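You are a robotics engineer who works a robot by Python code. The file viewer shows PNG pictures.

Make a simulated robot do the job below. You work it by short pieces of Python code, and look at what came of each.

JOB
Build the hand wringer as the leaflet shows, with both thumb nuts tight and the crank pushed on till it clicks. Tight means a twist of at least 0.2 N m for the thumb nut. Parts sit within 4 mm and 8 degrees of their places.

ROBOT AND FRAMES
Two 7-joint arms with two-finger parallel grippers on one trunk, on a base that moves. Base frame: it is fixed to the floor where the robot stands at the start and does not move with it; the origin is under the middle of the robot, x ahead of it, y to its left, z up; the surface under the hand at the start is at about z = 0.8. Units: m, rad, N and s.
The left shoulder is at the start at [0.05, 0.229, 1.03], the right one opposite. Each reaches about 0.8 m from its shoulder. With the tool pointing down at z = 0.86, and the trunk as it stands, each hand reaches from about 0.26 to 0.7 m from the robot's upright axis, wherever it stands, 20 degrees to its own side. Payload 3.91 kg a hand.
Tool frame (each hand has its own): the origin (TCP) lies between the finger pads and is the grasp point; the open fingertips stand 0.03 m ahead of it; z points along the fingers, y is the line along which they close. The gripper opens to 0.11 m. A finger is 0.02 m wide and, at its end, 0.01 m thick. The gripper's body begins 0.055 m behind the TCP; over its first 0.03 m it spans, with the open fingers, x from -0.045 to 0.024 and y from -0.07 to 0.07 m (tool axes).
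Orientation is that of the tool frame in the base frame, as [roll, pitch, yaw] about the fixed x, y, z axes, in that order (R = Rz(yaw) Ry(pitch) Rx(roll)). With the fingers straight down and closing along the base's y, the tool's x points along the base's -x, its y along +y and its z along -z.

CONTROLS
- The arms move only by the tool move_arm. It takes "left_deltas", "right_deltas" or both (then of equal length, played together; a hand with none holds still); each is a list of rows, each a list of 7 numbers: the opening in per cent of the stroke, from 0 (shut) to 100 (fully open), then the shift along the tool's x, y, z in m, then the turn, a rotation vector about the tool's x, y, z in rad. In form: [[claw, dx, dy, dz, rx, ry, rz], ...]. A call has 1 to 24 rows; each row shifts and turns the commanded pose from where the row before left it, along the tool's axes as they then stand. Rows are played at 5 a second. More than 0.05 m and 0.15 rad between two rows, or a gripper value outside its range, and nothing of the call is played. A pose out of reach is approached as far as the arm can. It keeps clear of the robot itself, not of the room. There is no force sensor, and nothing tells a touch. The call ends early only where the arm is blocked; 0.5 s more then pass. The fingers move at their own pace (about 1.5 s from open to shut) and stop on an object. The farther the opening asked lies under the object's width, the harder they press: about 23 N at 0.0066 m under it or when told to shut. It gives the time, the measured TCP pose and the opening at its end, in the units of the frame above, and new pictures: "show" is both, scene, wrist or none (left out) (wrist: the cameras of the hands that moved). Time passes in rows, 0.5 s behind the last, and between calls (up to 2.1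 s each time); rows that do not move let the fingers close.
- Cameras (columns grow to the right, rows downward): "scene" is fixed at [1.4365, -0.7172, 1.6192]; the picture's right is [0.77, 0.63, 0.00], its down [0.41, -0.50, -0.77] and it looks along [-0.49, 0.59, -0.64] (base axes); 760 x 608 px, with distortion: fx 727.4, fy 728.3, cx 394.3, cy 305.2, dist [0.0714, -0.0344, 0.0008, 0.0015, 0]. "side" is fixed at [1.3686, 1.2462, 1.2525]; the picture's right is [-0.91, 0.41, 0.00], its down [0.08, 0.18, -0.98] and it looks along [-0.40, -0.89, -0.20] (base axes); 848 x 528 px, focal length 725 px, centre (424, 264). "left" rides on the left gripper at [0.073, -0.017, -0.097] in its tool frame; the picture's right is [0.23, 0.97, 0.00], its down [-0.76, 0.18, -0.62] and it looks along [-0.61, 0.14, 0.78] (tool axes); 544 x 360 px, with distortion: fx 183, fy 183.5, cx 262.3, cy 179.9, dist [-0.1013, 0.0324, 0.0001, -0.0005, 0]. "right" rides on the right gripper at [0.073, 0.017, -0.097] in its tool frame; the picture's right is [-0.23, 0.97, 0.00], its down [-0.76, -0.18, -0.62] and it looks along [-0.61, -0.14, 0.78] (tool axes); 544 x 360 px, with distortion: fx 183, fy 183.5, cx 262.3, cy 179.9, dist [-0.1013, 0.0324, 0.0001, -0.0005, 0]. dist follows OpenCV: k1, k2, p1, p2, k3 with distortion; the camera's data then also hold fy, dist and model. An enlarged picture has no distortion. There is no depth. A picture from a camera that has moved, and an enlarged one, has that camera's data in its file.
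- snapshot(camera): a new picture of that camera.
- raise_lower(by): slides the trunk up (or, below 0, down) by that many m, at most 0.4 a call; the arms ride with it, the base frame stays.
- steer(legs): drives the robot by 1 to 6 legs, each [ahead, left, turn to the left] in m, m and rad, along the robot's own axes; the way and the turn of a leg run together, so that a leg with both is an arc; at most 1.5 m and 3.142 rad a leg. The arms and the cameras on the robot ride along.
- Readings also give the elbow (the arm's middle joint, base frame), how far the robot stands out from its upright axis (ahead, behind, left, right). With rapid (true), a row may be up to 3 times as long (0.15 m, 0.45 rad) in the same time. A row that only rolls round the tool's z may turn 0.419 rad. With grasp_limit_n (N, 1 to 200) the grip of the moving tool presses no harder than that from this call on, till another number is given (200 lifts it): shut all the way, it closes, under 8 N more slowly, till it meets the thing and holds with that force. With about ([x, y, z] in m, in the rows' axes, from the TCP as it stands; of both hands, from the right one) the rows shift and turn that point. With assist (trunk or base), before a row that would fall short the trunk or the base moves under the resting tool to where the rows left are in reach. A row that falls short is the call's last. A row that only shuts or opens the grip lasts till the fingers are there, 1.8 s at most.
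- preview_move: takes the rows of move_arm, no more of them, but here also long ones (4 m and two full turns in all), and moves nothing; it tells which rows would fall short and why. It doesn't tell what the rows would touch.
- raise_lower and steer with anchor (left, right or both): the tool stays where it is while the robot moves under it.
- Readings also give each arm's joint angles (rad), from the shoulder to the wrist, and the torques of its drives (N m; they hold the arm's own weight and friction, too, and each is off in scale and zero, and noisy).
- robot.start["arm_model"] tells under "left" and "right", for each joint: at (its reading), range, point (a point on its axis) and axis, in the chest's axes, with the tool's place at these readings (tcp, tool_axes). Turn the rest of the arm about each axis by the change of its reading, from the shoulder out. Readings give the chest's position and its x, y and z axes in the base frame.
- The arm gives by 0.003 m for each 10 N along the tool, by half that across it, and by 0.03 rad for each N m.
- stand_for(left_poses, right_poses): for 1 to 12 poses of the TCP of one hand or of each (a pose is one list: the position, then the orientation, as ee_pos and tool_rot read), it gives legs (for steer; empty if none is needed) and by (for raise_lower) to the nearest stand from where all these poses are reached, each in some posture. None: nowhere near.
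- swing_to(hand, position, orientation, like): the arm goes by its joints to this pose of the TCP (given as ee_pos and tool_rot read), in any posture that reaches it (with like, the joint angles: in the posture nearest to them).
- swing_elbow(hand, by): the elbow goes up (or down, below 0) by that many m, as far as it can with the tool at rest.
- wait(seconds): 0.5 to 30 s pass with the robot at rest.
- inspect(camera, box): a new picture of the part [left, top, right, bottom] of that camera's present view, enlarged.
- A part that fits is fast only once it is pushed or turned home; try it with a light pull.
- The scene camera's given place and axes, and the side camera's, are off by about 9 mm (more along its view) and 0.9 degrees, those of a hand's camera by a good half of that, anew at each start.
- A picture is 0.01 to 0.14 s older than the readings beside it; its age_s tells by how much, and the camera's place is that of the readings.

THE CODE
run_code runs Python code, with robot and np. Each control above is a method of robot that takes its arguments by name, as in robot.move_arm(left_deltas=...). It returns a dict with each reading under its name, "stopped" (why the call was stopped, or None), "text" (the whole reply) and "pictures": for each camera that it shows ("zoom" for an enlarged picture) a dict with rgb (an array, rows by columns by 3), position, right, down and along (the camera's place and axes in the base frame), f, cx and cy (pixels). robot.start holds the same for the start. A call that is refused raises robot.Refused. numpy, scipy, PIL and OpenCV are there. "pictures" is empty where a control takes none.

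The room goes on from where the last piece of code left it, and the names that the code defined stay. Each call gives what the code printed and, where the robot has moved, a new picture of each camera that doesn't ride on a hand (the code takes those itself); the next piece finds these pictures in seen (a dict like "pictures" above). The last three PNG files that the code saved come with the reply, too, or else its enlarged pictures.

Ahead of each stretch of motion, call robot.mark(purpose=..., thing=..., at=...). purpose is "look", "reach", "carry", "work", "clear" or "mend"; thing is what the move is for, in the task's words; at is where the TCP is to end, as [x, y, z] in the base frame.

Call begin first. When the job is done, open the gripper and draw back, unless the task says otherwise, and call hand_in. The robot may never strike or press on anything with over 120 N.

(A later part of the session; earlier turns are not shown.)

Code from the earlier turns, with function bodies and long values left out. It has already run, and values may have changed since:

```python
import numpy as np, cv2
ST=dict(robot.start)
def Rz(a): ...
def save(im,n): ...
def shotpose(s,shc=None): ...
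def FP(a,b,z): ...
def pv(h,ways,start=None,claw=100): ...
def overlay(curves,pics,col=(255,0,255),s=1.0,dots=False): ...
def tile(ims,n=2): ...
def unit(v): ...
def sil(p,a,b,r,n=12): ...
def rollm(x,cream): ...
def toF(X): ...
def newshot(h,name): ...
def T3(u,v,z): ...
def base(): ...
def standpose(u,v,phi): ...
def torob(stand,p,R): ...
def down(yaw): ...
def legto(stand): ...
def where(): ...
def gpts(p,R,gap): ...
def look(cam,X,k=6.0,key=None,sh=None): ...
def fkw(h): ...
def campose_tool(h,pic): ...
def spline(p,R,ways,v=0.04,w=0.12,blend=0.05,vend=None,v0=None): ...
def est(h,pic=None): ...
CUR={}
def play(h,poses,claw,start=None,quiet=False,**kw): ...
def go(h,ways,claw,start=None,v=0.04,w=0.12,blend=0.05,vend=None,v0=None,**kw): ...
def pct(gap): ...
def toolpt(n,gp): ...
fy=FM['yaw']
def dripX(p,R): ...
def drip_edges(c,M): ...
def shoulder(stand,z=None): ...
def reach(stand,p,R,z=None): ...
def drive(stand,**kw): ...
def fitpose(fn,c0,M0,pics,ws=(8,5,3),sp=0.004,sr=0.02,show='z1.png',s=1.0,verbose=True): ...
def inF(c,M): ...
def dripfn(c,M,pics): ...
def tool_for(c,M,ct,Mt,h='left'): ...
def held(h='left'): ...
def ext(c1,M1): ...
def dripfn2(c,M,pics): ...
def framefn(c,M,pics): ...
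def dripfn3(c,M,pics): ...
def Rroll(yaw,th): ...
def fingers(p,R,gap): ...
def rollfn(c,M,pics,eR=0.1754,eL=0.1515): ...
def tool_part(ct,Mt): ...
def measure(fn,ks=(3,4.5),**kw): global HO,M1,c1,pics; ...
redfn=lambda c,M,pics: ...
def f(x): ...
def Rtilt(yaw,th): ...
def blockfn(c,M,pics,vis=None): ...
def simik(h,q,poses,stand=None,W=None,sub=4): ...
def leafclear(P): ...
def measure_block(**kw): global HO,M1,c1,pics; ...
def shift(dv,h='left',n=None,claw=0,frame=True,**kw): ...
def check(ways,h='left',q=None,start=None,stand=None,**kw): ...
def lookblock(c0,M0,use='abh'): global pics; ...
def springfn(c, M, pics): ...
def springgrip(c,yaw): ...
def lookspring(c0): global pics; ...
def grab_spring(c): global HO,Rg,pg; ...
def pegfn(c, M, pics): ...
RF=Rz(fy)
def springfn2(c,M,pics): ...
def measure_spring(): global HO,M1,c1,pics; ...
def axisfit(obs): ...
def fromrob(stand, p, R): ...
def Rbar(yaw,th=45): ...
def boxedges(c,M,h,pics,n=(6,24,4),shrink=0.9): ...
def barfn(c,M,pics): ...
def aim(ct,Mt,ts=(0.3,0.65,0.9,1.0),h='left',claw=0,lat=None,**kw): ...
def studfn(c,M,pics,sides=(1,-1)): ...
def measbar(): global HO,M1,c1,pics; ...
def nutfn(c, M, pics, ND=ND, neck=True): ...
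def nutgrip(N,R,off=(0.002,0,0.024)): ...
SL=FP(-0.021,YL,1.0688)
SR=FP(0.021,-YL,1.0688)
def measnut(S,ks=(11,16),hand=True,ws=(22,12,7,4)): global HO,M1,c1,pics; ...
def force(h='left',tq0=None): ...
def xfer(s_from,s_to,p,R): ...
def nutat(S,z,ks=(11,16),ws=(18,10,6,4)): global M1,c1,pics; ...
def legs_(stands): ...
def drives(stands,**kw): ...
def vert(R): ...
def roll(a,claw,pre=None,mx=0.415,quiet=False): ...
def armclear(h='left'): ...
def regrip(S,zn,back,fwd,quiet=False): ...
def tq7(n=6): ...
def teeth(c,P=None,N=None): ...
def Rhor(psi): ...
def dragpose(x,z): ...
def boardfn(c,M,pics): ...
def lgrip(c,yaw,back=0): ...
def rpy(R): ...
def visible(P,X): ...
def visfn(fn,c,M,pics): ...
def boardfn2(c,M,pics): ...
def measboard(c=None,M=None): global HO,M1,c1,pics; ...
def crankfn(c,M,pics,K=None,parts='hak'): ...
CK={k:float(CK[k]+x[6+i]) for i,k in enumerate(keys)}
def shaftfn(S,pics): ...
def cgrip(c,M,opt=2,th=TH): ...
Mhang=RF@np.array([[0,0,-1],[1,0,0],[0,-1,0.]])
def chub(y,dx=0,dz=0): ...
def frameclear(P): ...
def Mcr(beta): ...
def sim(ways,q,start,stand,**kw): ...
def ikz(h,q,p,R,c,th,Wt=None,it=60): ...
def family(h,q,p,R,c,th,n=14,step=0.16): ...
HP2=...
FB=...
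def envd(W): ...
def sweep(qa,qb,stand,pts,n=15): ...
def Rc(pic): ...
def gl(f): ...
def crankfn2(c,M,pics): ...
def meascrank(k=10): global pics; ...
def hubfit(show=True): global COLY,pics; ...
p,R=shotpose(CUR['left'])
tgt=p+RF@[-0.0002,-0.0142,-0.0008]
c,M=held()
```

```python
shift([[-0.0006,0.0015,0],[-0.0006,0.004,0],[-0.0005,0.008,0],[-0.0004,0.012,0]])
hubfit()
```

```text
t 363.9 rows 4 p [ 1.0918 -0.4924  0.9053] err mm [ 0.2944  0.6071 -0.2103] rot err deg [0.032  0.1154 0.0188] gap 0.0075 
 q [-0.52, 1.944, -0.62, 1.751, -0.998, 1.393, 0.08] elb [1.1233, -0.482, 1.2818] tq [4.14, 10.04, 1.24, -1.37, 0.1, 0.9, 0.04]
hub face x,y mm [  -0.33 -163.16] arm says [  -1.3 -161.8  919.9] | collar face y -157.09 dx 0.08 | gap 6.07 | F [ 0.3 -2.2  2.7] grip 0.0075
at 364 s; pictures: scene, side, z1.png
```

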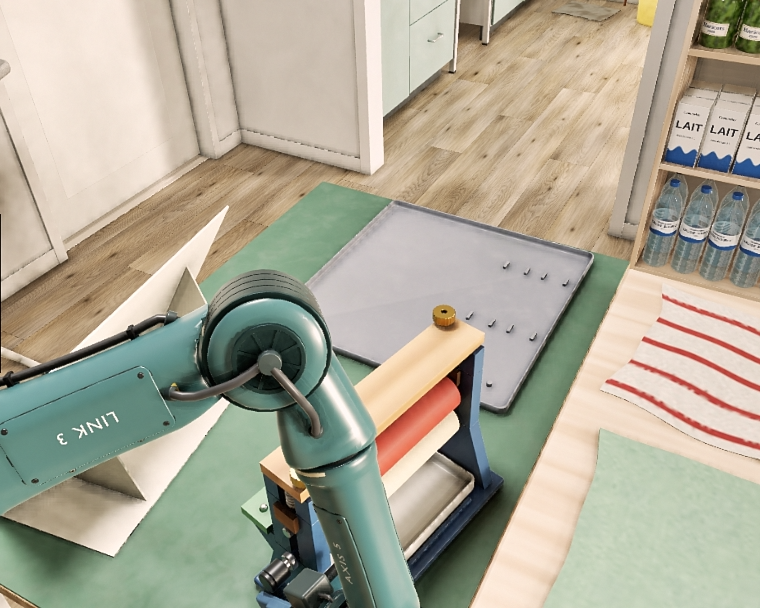

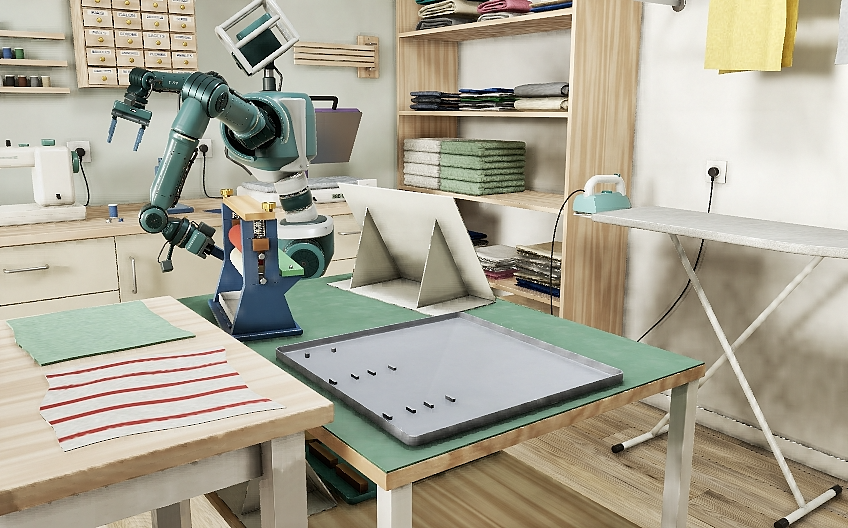

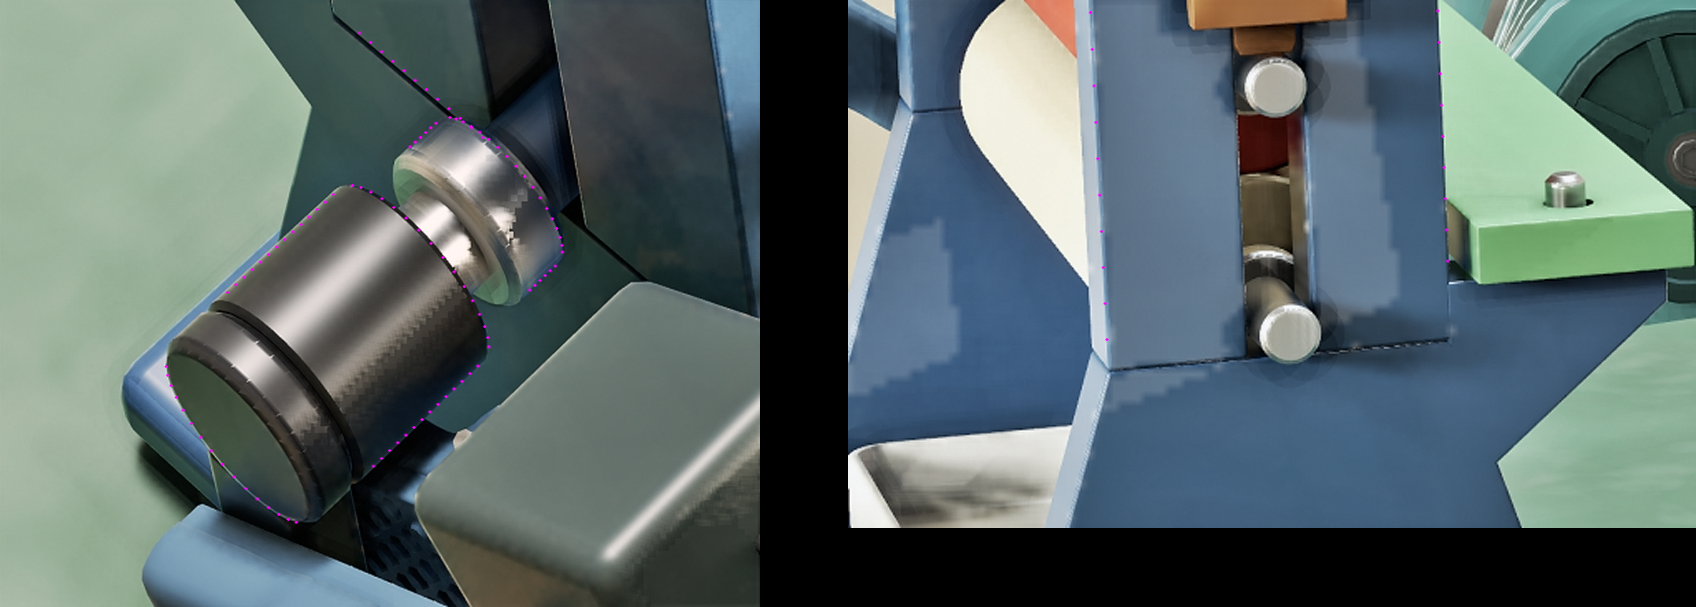

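```python
shift([[0,0.003,0],[0,0.006,0],[0,0.009,0],[0,0.012,0],[0,0.0145,0]])
hubfit()
```

```text
t 365.0 rows 5 p [ 1.0911 -0.4868  0.9052] err mm [-1.0906 -8.8892 -0.0844] rot err deg [-0.4338 -0.0553  0.5463] gap 0.0076 
 q [-0.513, 1.939, -0.639, 1.726, -0.986, 1.393, 0.049] elb [1.123, -0.4852, 1.2808] tq [2.06, 13.76, -2.74, -6.06, -3.47, 1.31, -0.15]
hub face x,y mm [  -0.57 -157.89] arm says [  -2.4 -156.4  919.7] | collar face y -157.08 dx 0.11 | gap 0.81 | F [  2.2 -21.3   1.1] grip 0.0076
at 365 s; pictures: scene, side, z1.png
```

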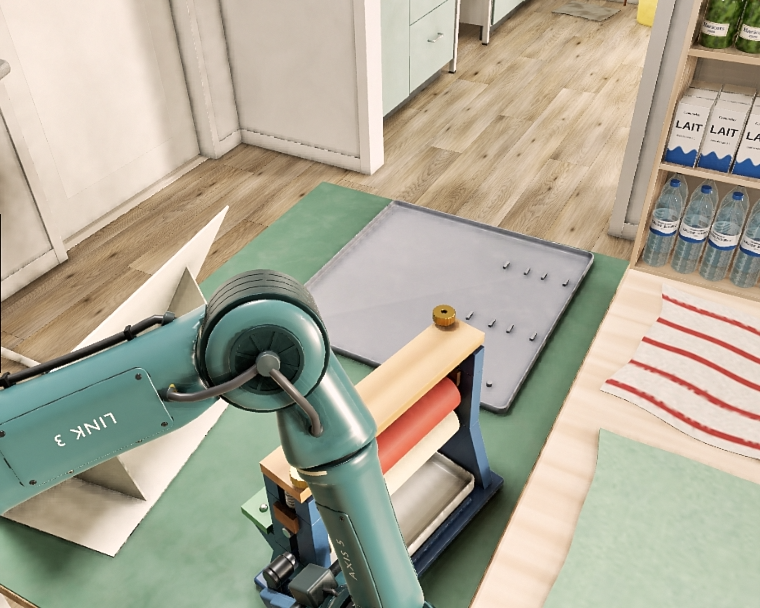

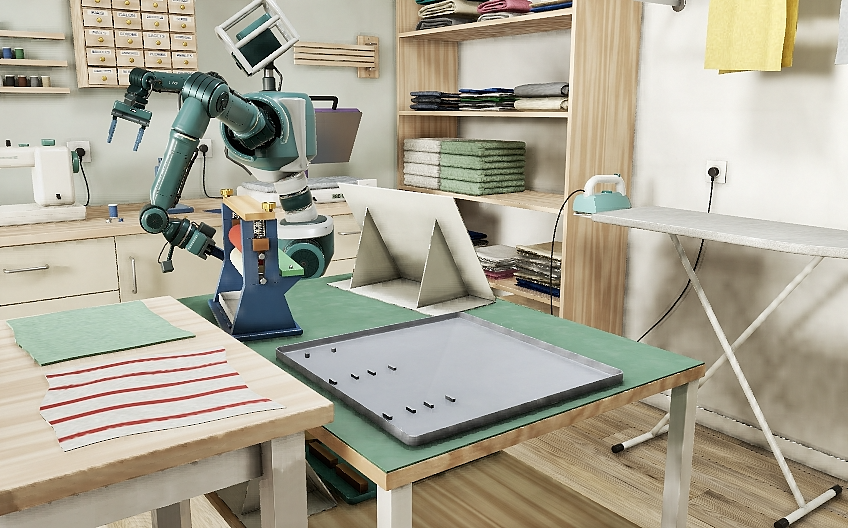

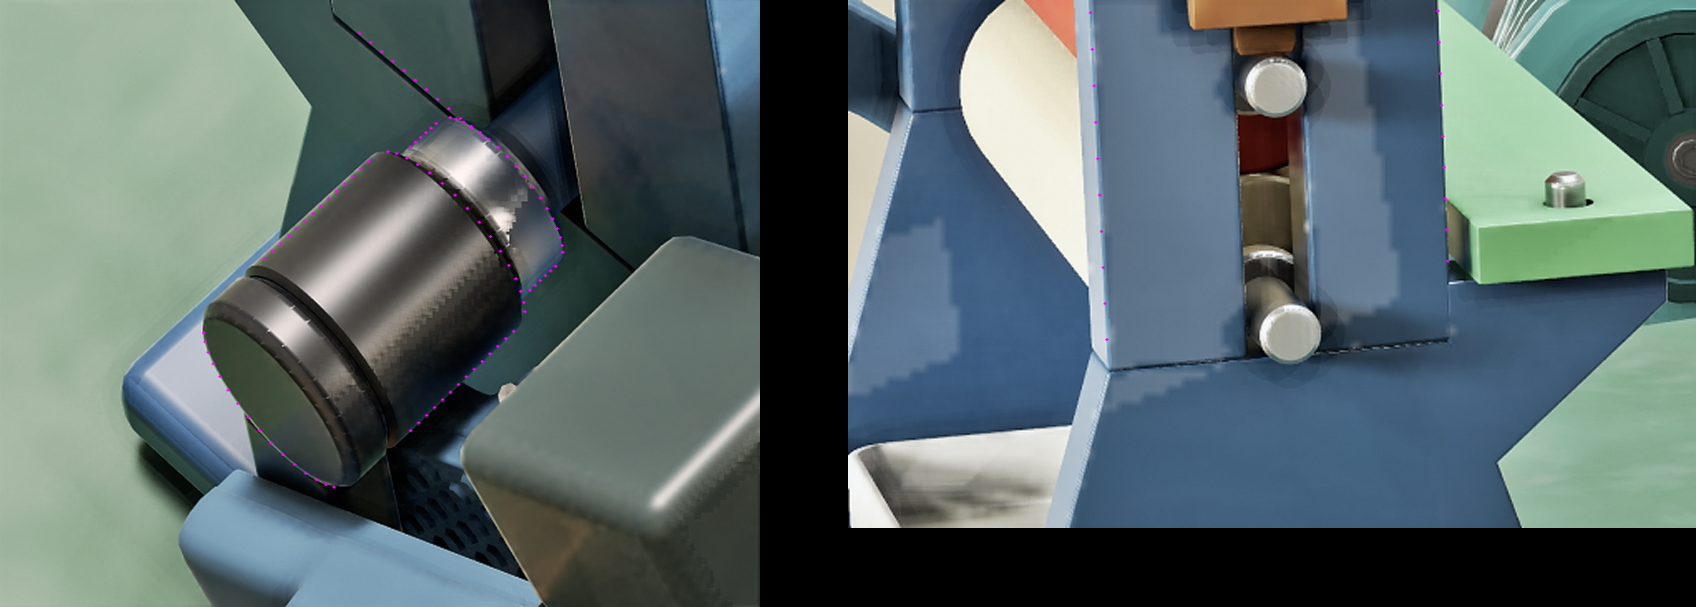

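```python
shift([[0,0.002,0],[0,0.004,0],[0,0.006,0]])
hubfit()
```

```text
t 365.9 rows 3 p [ 1.0914 -0.4865  0.9052] err mm [ 0.1576 -5.7317  0.0326] rot err deg [-0.3231 -0.0136  0.7417] gap 0.0079 
 q [-0.511, 1.934, -0.644, 1.712, -0.976, 1.396, 0.037] elb [1.1189, -0.481, 1.281] tq [1.03, 16.89, -4.07, -10.55, -6.43, 1.53, -0.28]
hub face x,y mm [  -0.7  -157.85] arm says [  -2.3 -156.3  919.6] | collar face y -157.06 dx 0.11 | gap 0.78 | F [  0.2 -35.7   0.7] grip 0.0079
at 366 s; pictures: scene, side, z1.png
```

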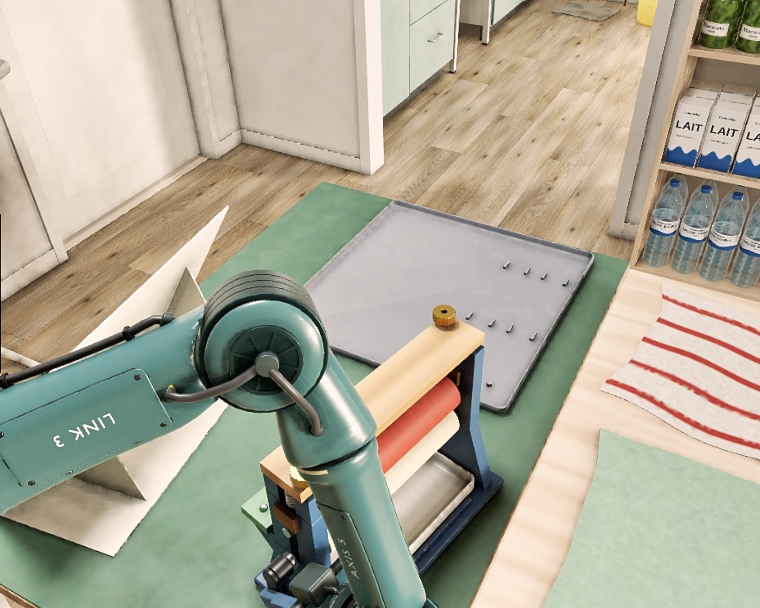

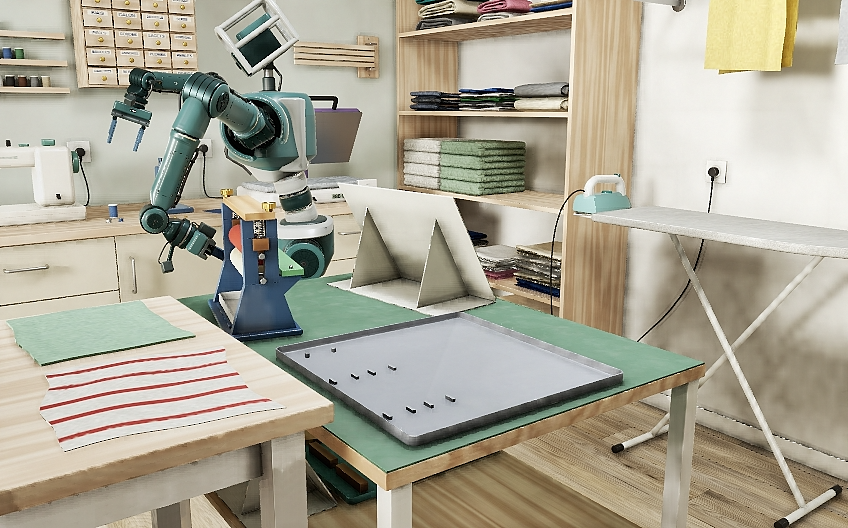

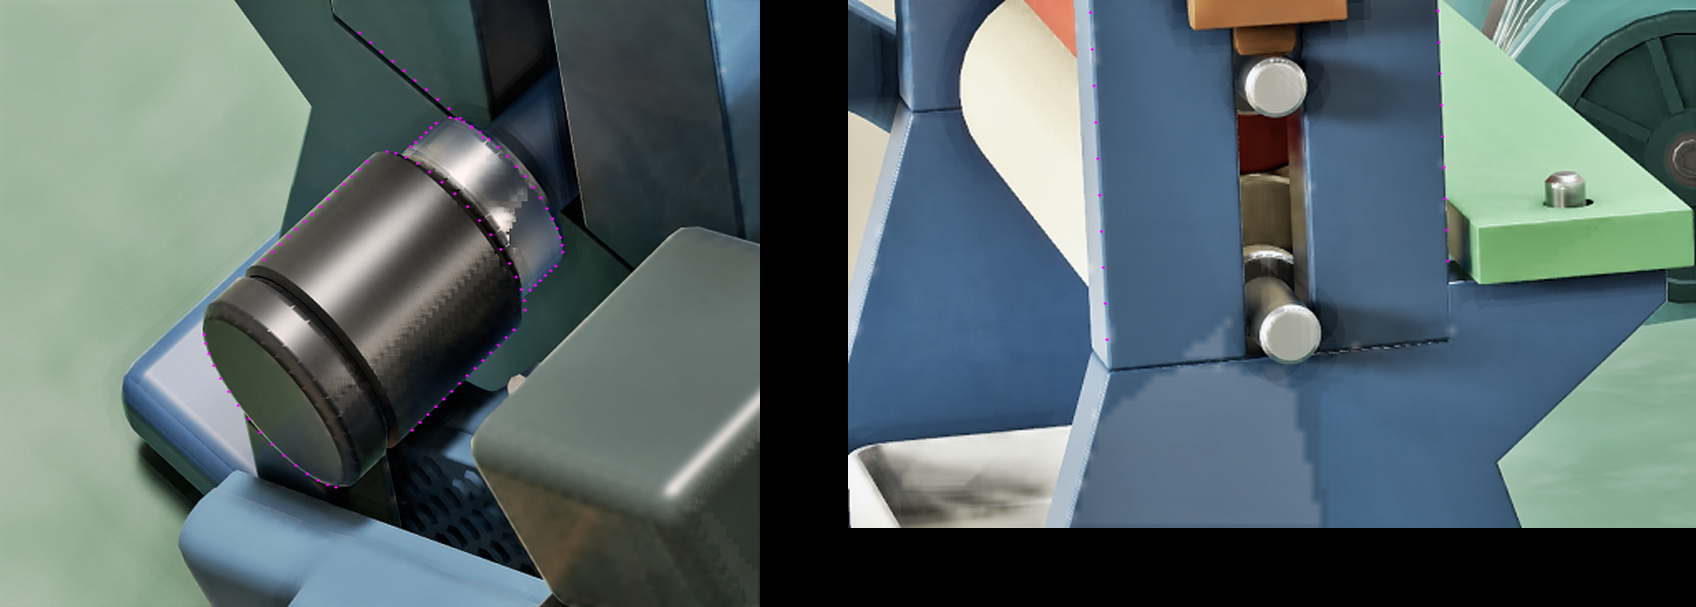

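```python
robot.mark(purpose='work',thing='crank',at=[1.0917,-0.4879,0.9053])
shift([[0,-0.005,0],[0,-0.010,0],[0,-0.014,0],[0,-0.0168,0],[0,-0.0182,0]])
hubfit()
```

```text
t 367.1 rows 5 p [ 1.0911 -0.4882  0.9048] err mm [ 0.2204 16.4971 -0.443 ] rot err deg [ 0.9106  0.0598 -1.5075] gap 0.0074 
 q [-0.515, 1.943, -0.627, 1.744, -1.004, 1.396, 0.073] elb [1.1219, -0.4831, 1.2806] tq [3.76, 8.87, 2.18, 1.4, 1.44, 0.84, 0.15]
hub face x,y mm [  -0.65 -157.95] arm says [  -2.  -157.6  919.5] | collar face y -157.07 dx 0.09 | gap 0.87 | F [2.3 5.3 1.4] grip 0.0074
at 367 s; pictures: scene, side, z1.png
```

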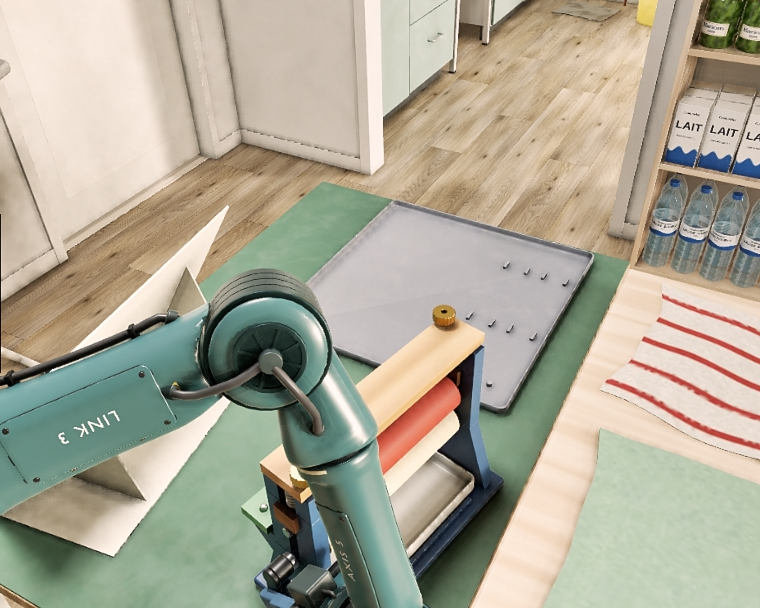

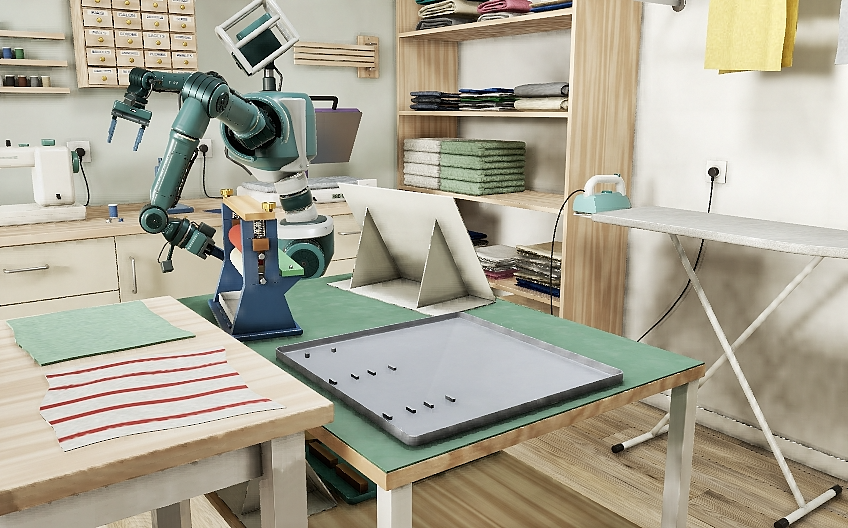

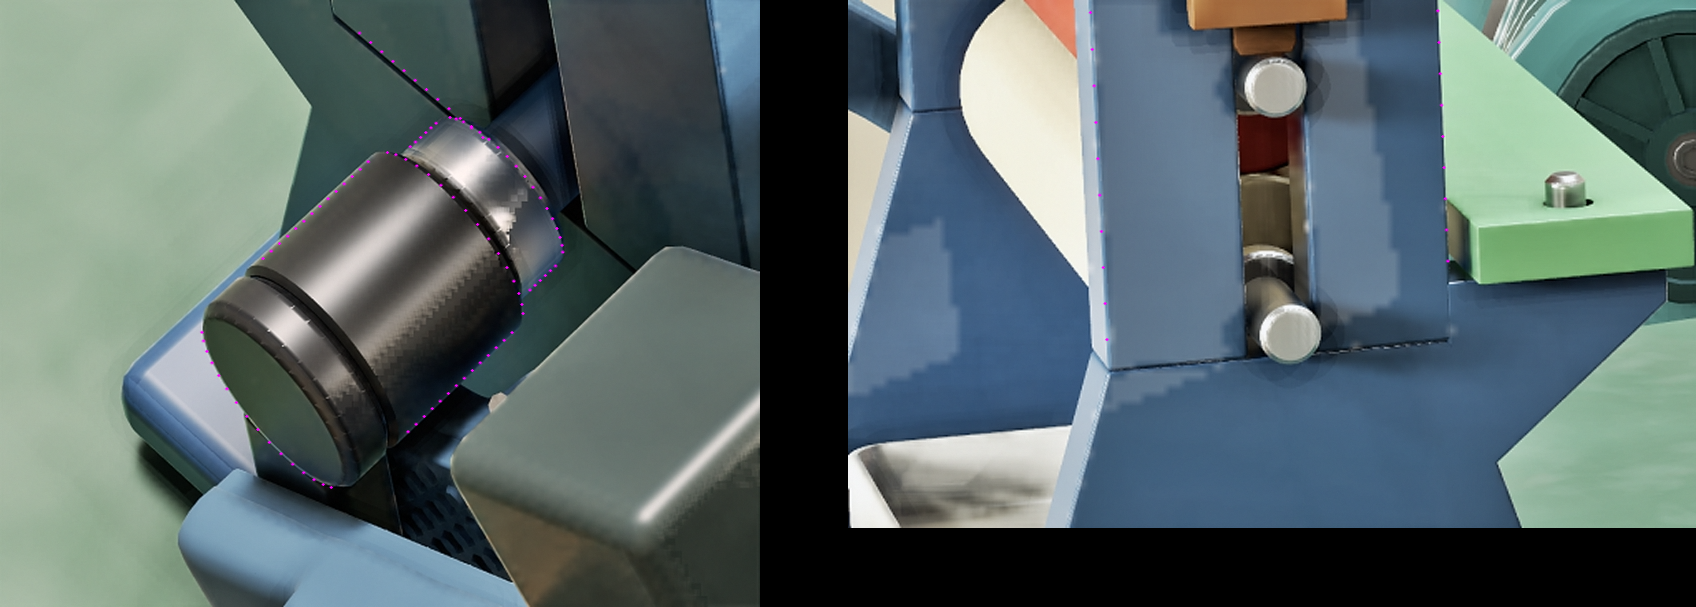

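```python
print(HP2.shape if hasattr(HP2,'shape') else type(HP2), CK, FB)
p,R=shotpose(CUR['left']);print(toF(p),RF.T@R)
print(ST['left_elbow'],ST['stands out'],ST['robot x, y, heading'],ST['right_ee_pos'],ST['right_finger_gap'])
```

```text
(32, 3) {'r': 0.011794737757296215, 'L': 0.02460674708090753, 'd': 0.00041449635667557426, 't': 0.006706087093697455, 'w': 0.007463638155170449, 'A': 0.08496925963896747, 'E': 0.093, 'rk': 0.011873489150657487, 'Lk': 0.06843243625483243} [(array([-0.035, -0.15 ,  0.8  ]), array([0.035, 0.15 , 1.073])), (array([-0.065, -0.158,  0.8  ]), array([0.065, 0.158, 0.86 ])), (array([-0.083, -0.15 ,  0.89 ]), array([-0.03 ,  0.15 ,  0.944])), (array([-0.01 , -0.176,  0.91 ]), array([ 0.01 , -0.14 ,  0.976]))]
[ 0.0196 -0.1781  0.9048] [[ 0.5507  0.0038 -0.8347]
 [ 0.0021 -1.     -0.0032]
 [-0.8347 -0.     -0.5507]]
[1.1219, -0.4831, 1.2806] [0.547, 0.295, 0.601, 0.477] [0.8452, -0.9403, -0.328] [1.2689, -1.2351, 1.1622] 0.0664
at 367 s; pictures: none, as the robot has not moved
```

```python
p,R=shotpose(CUR['left'])
p1=p-R[:,2]*0.065
for end in [FP(0.11,-0.31,1.04),FP(0.09,-0.36,1.05),FP(0.06,-0.40,1.06)]:
    ways=[(p1,R),(end,R)]
    o=check(ways,blend=0.02)
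    ps=spline(p,R,ways,v=0.02,w=0.07,blend=0.02)
    print([frameclear(a[1]) for a in o][::2])
    print(np.array([envd(HP2@b.T+a) for a,b in ps])[::2].T)
    print(pv('left',ways,claw=20)[:400])
```

```text
leaf clear 0.236 ik err 0.0 limit margin [0.64 0.37 1.95 0.63 1.87 0.32 2.65] end q [-0.46  2.2  -0.2   1.88 -0.67  1.69  0.35] elbow [ 1.14  -0.531  1.352]
[0.077, 0.101, 0.126, 0.149, 0.173, 0.197, 0.215]
[[0.008 0.008 0.031 0.056 0.084 0.118 0.145]
 [0.072 0.093 0.119 0.142 0.165 0.19  0.211]
 [0.02  0.035 0.059 0.081 0.104 0.127 0.144]
 [0.314 0.345 0.36  0.364 0.37  0.378 0.384]]
every row is in reach
leaf clear 0.236 ik err 0.0 limit margin [0.64 0.33 1.95 0.49 1.87 0.39 2.52] end q [-0.47  2.24 -0.1   2.02 -0.59  1.62  0.49] elbow [ 1.144 -0.542  1.362]
[0.077, 0.102, 0.125, 0.146, 0.168, 0.191, 0.214, 0.229]
[[0.008 0.008 0.033 0.055 0.084 0.119 0.152 0.176]
 [0.072 0.094 0.118 0.138 0.157 0.181 0.209 0.232]
 [0.02  0.035 0.058 0.078 0.098 0.118 0.139 0.154]
 [0.314 0.345 0.356 0.354 0.356 0.359 0.363 0.368]]
every row is in reach
leaf clear 0.236 ik err 0.0 limit margin [0.64 0.29 1.95 0.34 1.87 0.44 2.4 ] end q [-0.45  2.28 -0.04  2.17 -0.52  1.53  0.6 ] elbow [ 1.143 -0.55   1.373]
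[0.077, 0.102, 0.124, 0.143, 0.163, 0.183, 0.205, 0.228, 0.237]
[[0.008 0.008 0.032 0.051 0.081 0.115 0.144 0.176 0.202]
 [0.072 0.094 0.116 0.135 0.153 0.175 0.202 0.232 0.256]
 [0.02  0.035 0.058 0.076 0.094 0.113 0.132 0.152 0.167]
 [0.314 0.345 0.352 0.345 0.342 0.34  0.34  0.343 0.347]]
every row is in reach
at 367 s; pictures: scene, side
```

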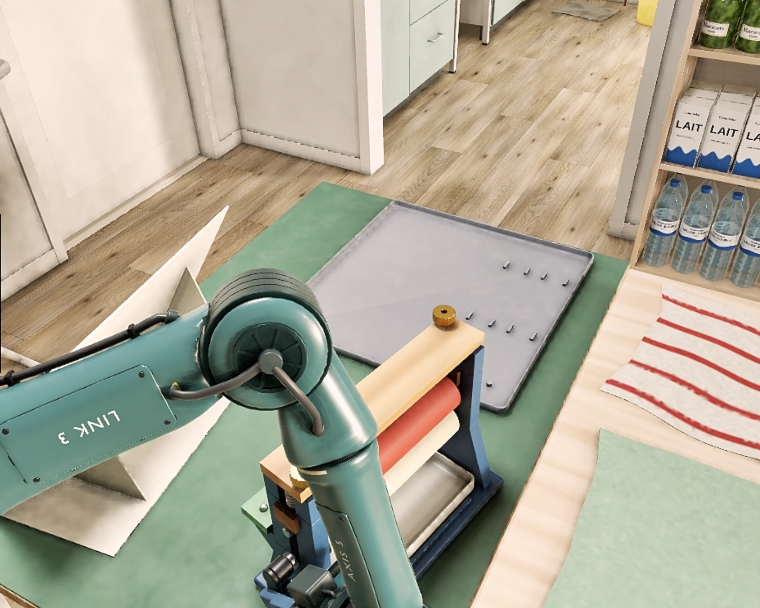

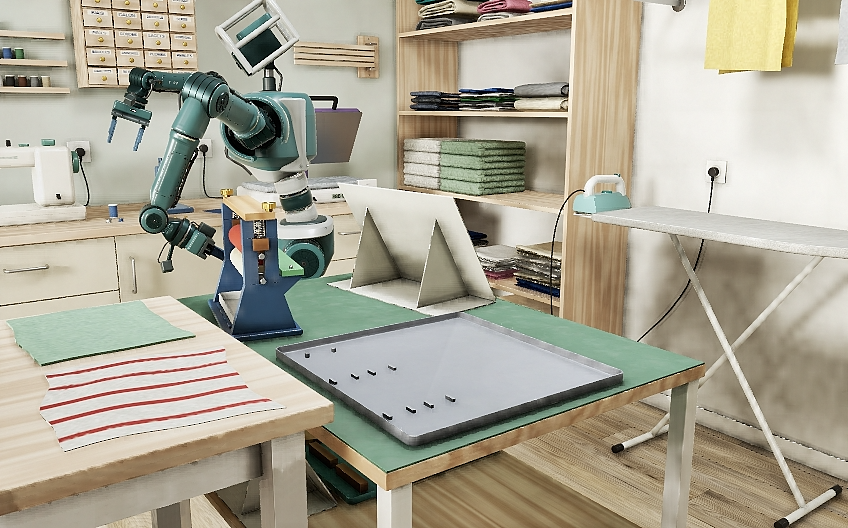

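```python
p,R=shotpose(CUR['left'])
pn=p+RF@[0,0.003,0]
robot.mark(purpose='clear',thing='crank',at=[float(v) for v in p-R[:,2]*0.065])
g=pct(0.02)
play('left',[(pn,R),(pn,R)]+[(pn-R[:,2]*d,R) for d in (0.008,0.025,0.048,0.065)],[0,g,g,g,g,g])
pics={'a':look('scene',FP(0,-0.185,0.89),6),'h':look('left',FP(0,-0.185,0.89),2.2,'tmpA',CUR['left'])}
c=chub(-0.158,0,0)
print(c)
try:
    save(tile(overlay(crankfn(c,Mhang,pics),pics,dots=True).values()),'z1.png')
except Exception as e:
    print(e); save(tile([P['rgb'] for P in pics.values()]),'z1.png')
```

```text
t 368.9 rows 6 p [ 1.1454 -0.4878  0.941 ] err mm [-0.0196 -1.5261  0.4465] rot err deg [-0.3684 -0.2958 -0.1029] gap 0.0205 
 q [-0.518, 1.969, -0.482, 1.627, -0.96, 1.576, 0.037] elb [1.1272, -0.4886, 1.2899] tq [4.69, 10.47, 2.04, -1.71, 0.07, 0.76, 0.08]
[ 1.0714 -0.4677  0.9197]
at 369 s; pictures: scene, side, z1.png
```

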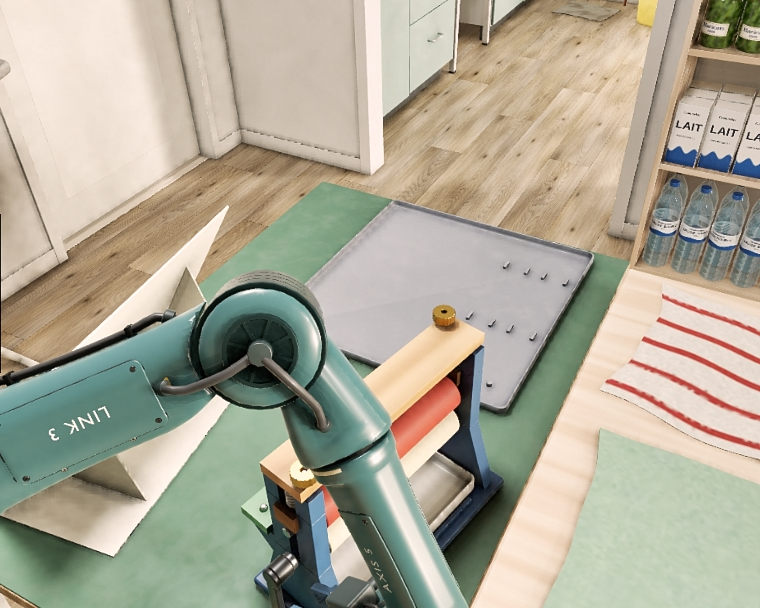

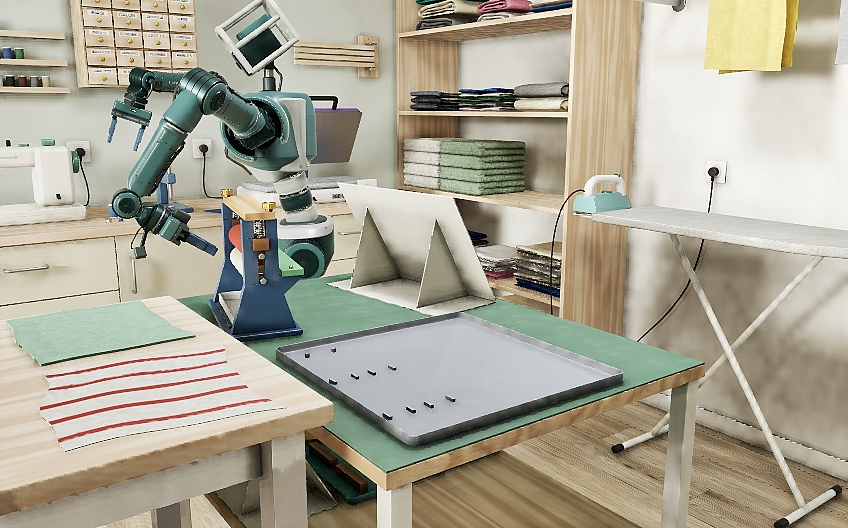

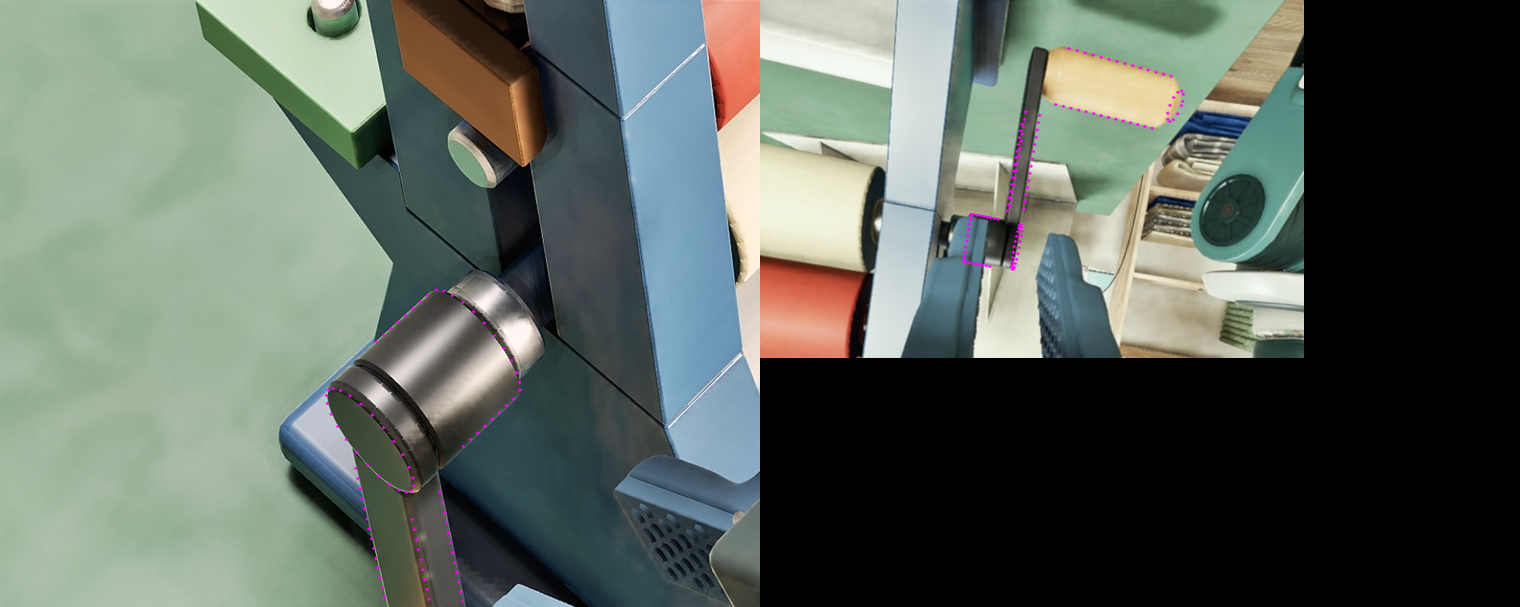

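```python
import shutil
nutat(SL,-0.0127);shutil.copy('z1.png','z2.png')
try:
    nutat(SR,-0.0127);shutil.copy('z1.png','z3.png')
except Exception as e: print('SR',e)
measboard(FP(-0.0603,0,0.9313),Rz(fy))
```

```text
nut-stud mm (frame axes) [ -0.11  -0.32 -12.83] axis [0.006 0.02  1.   ]
nut-stud mm (frame axes) [  0.05  -0.43 -12.66] axis [0.    0.031 1.   ]
fit [-0.0001 -0.0002  0.0006 -0.0019 -0.0038  0.0007] 
 mad 0.23 n 174 sd [0.1252 0.1398 0.1552 1.2995 3.4406 0.9929]
in frame mm [-60.4  -0.2 931.9] rot deg [-0.11 -0.22  0.04]
hole 1 [ -0.15  -0.33 -18.15]
hole -1 [  0.03  -0.17 -17.62]
at 369 s; pictures: z2.png, z3.png, z1.png
```

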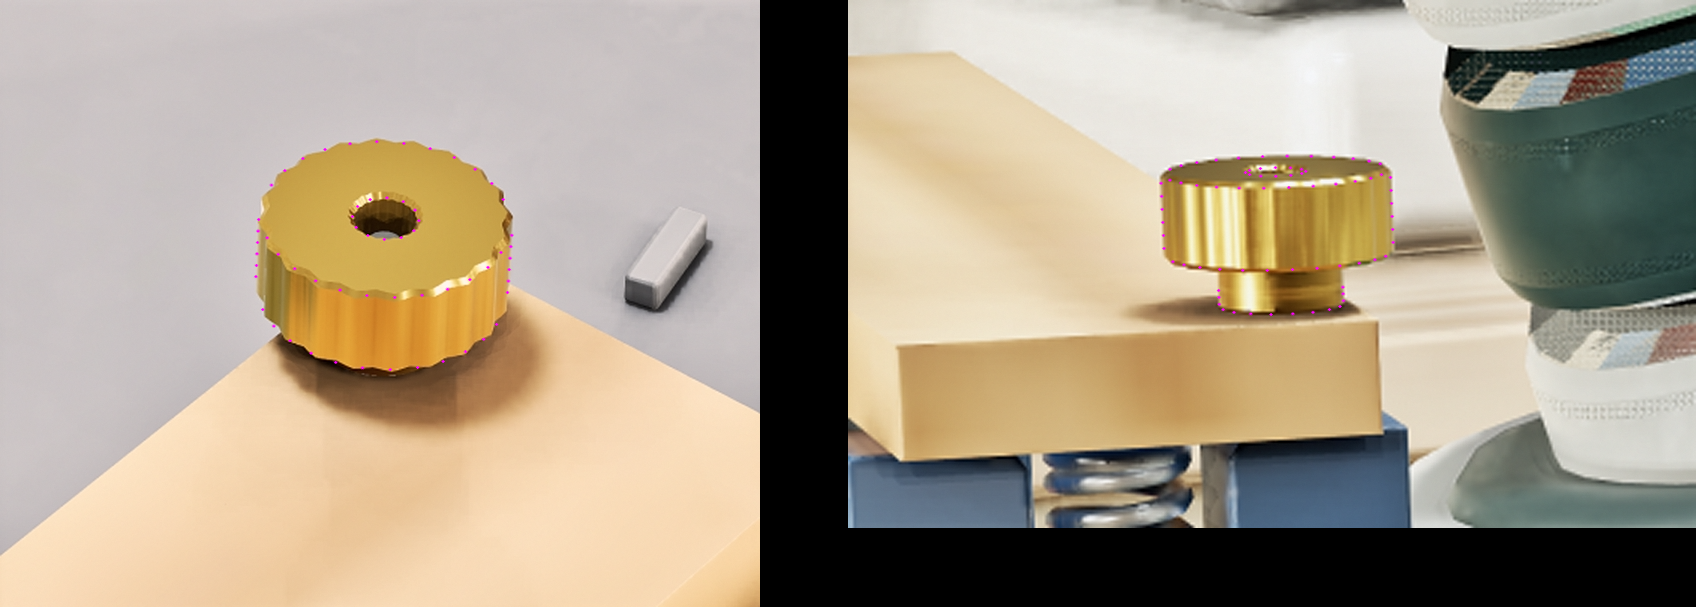

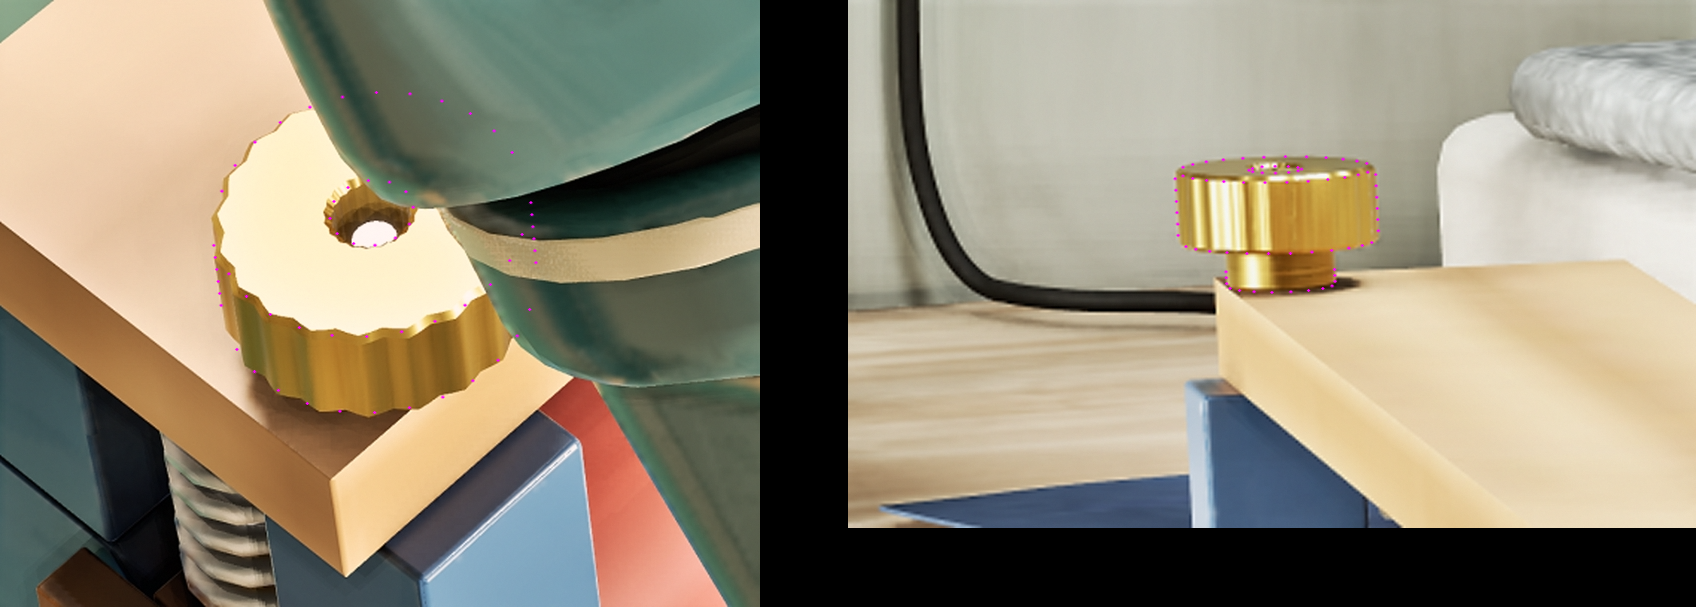

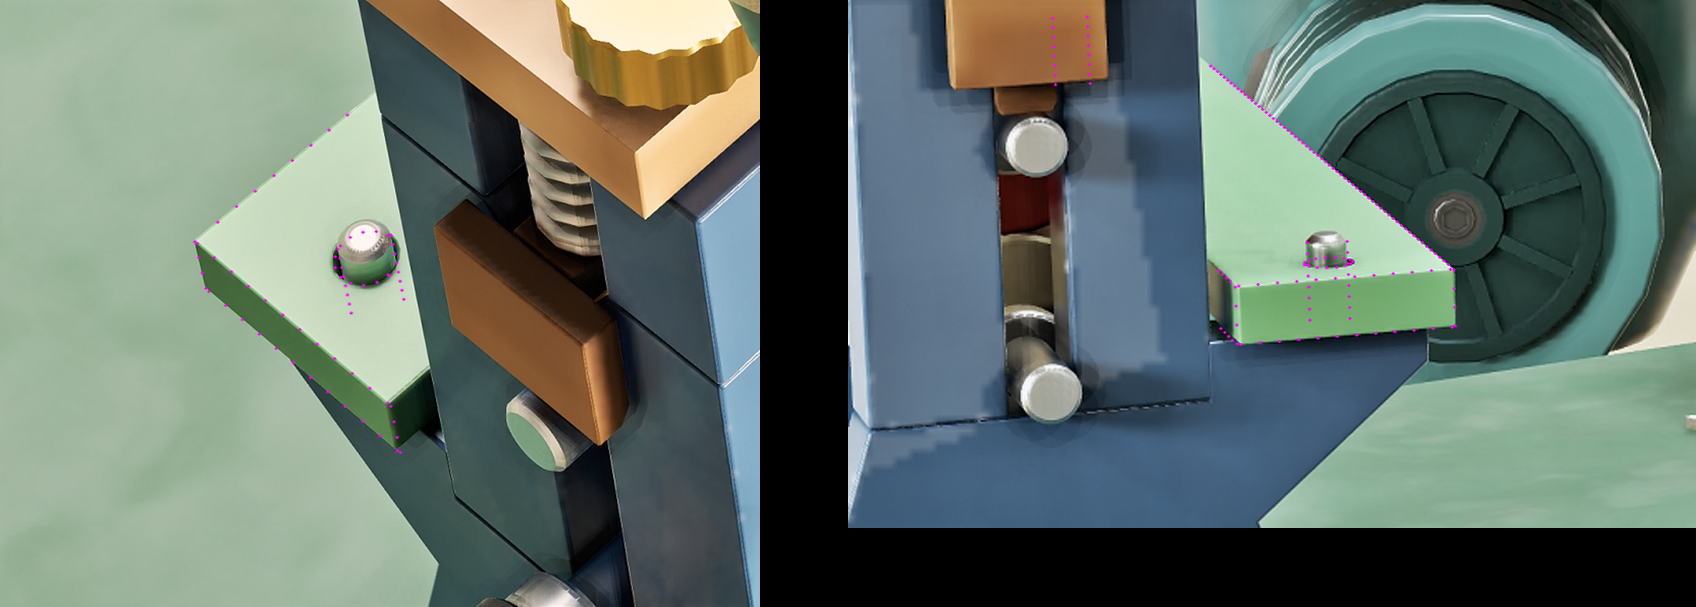

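```python
p,R=shotpose(CUR['left']);end=FP(0.10,-0.34,1.05)
robot.mark(purpose='clear',thing='crank',at=[float(v) for v in end])
ps=spline(p,R,[(end,R)],v=0.035,w=0.12)
cl=[pct(0.02)]+[min(100,20+25*i) for i in range(1,len(ps))]
print(len(ps),cl)
play('left',ps,cl)
pics={'a':look('side',FP(0,0,0.94),3.2),'h':look('left',FP(0,-0.05,0.92),1.8,'tmpA',CUR['left'])}
c=chub(-0.158,0,0)
save(tile(overlay(crankfn(c,Mhang,{'h':pics['h']}),pics,dots=True).values()),'z1.png')
```

```text
7 [18.181818181818183, 45, 70, 95, 100, 100, 100]
t 370.8 rows 7 p [ 1.1689 -0.6518  1.05  ] err mm [1.1681 0.274  0.0396] rot err deg [ 0.2474  0.272  -0.1171] gap 0.1094 
 q [-0.459, 2.225, -0.141, 1.955, -0.623, 1.667, 0.422] elb [1.1421, -0.5379, 1.361] tq [7.42, 7.71, 3.16, -1.53, 0.48, 0.73, 0.1]
at 371 s; pictures: scene, side, z1.png
```

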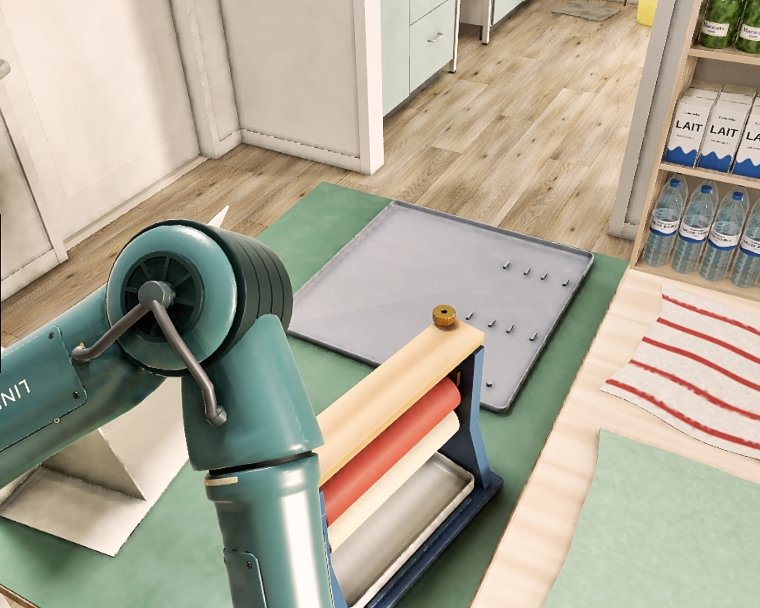

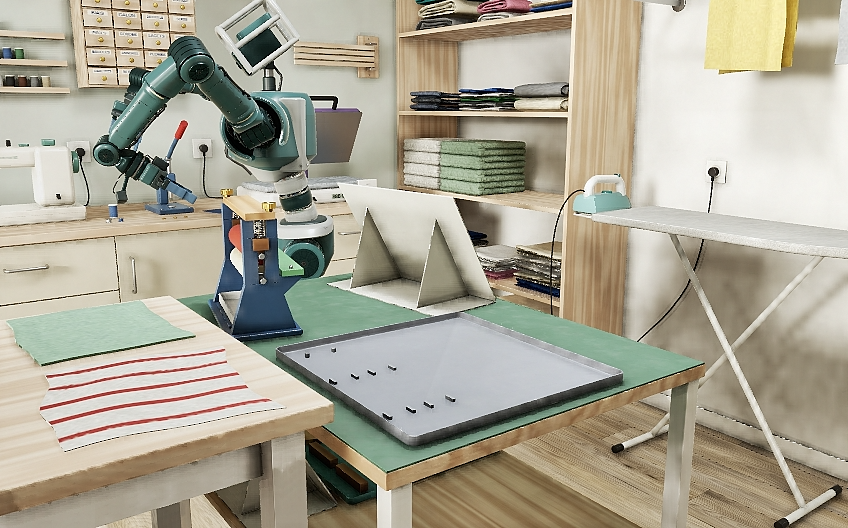

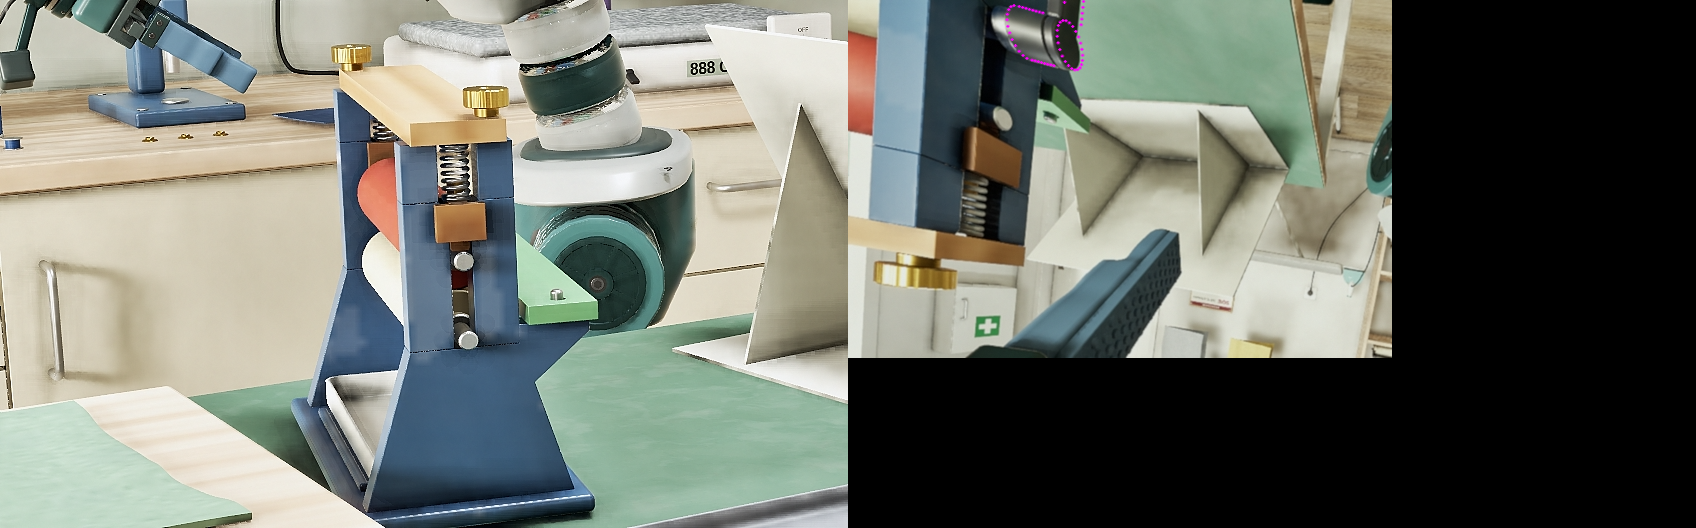

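```python
from PIL import Image as _I
r=robot.snapshot(camera='left');im=list(r['pictures'].values())[0]['rgb']
_I.fromarray(np.ascontiguousarray(im[::-1,::-1])).resize((1360,900),_I.LANCZOS).save('z1.png')
P=look('left',FP(0,-0.19,0.885),3,'tmpA',CUR['left'])
_I.fromarray(np.ascontiguousarray(P['rgb'][::-1,::-1])).resize((1088,720),_I.LANCZOS).save('z2.png')
```

```text
at 371 s; pictures: z1.png, z2.png
```

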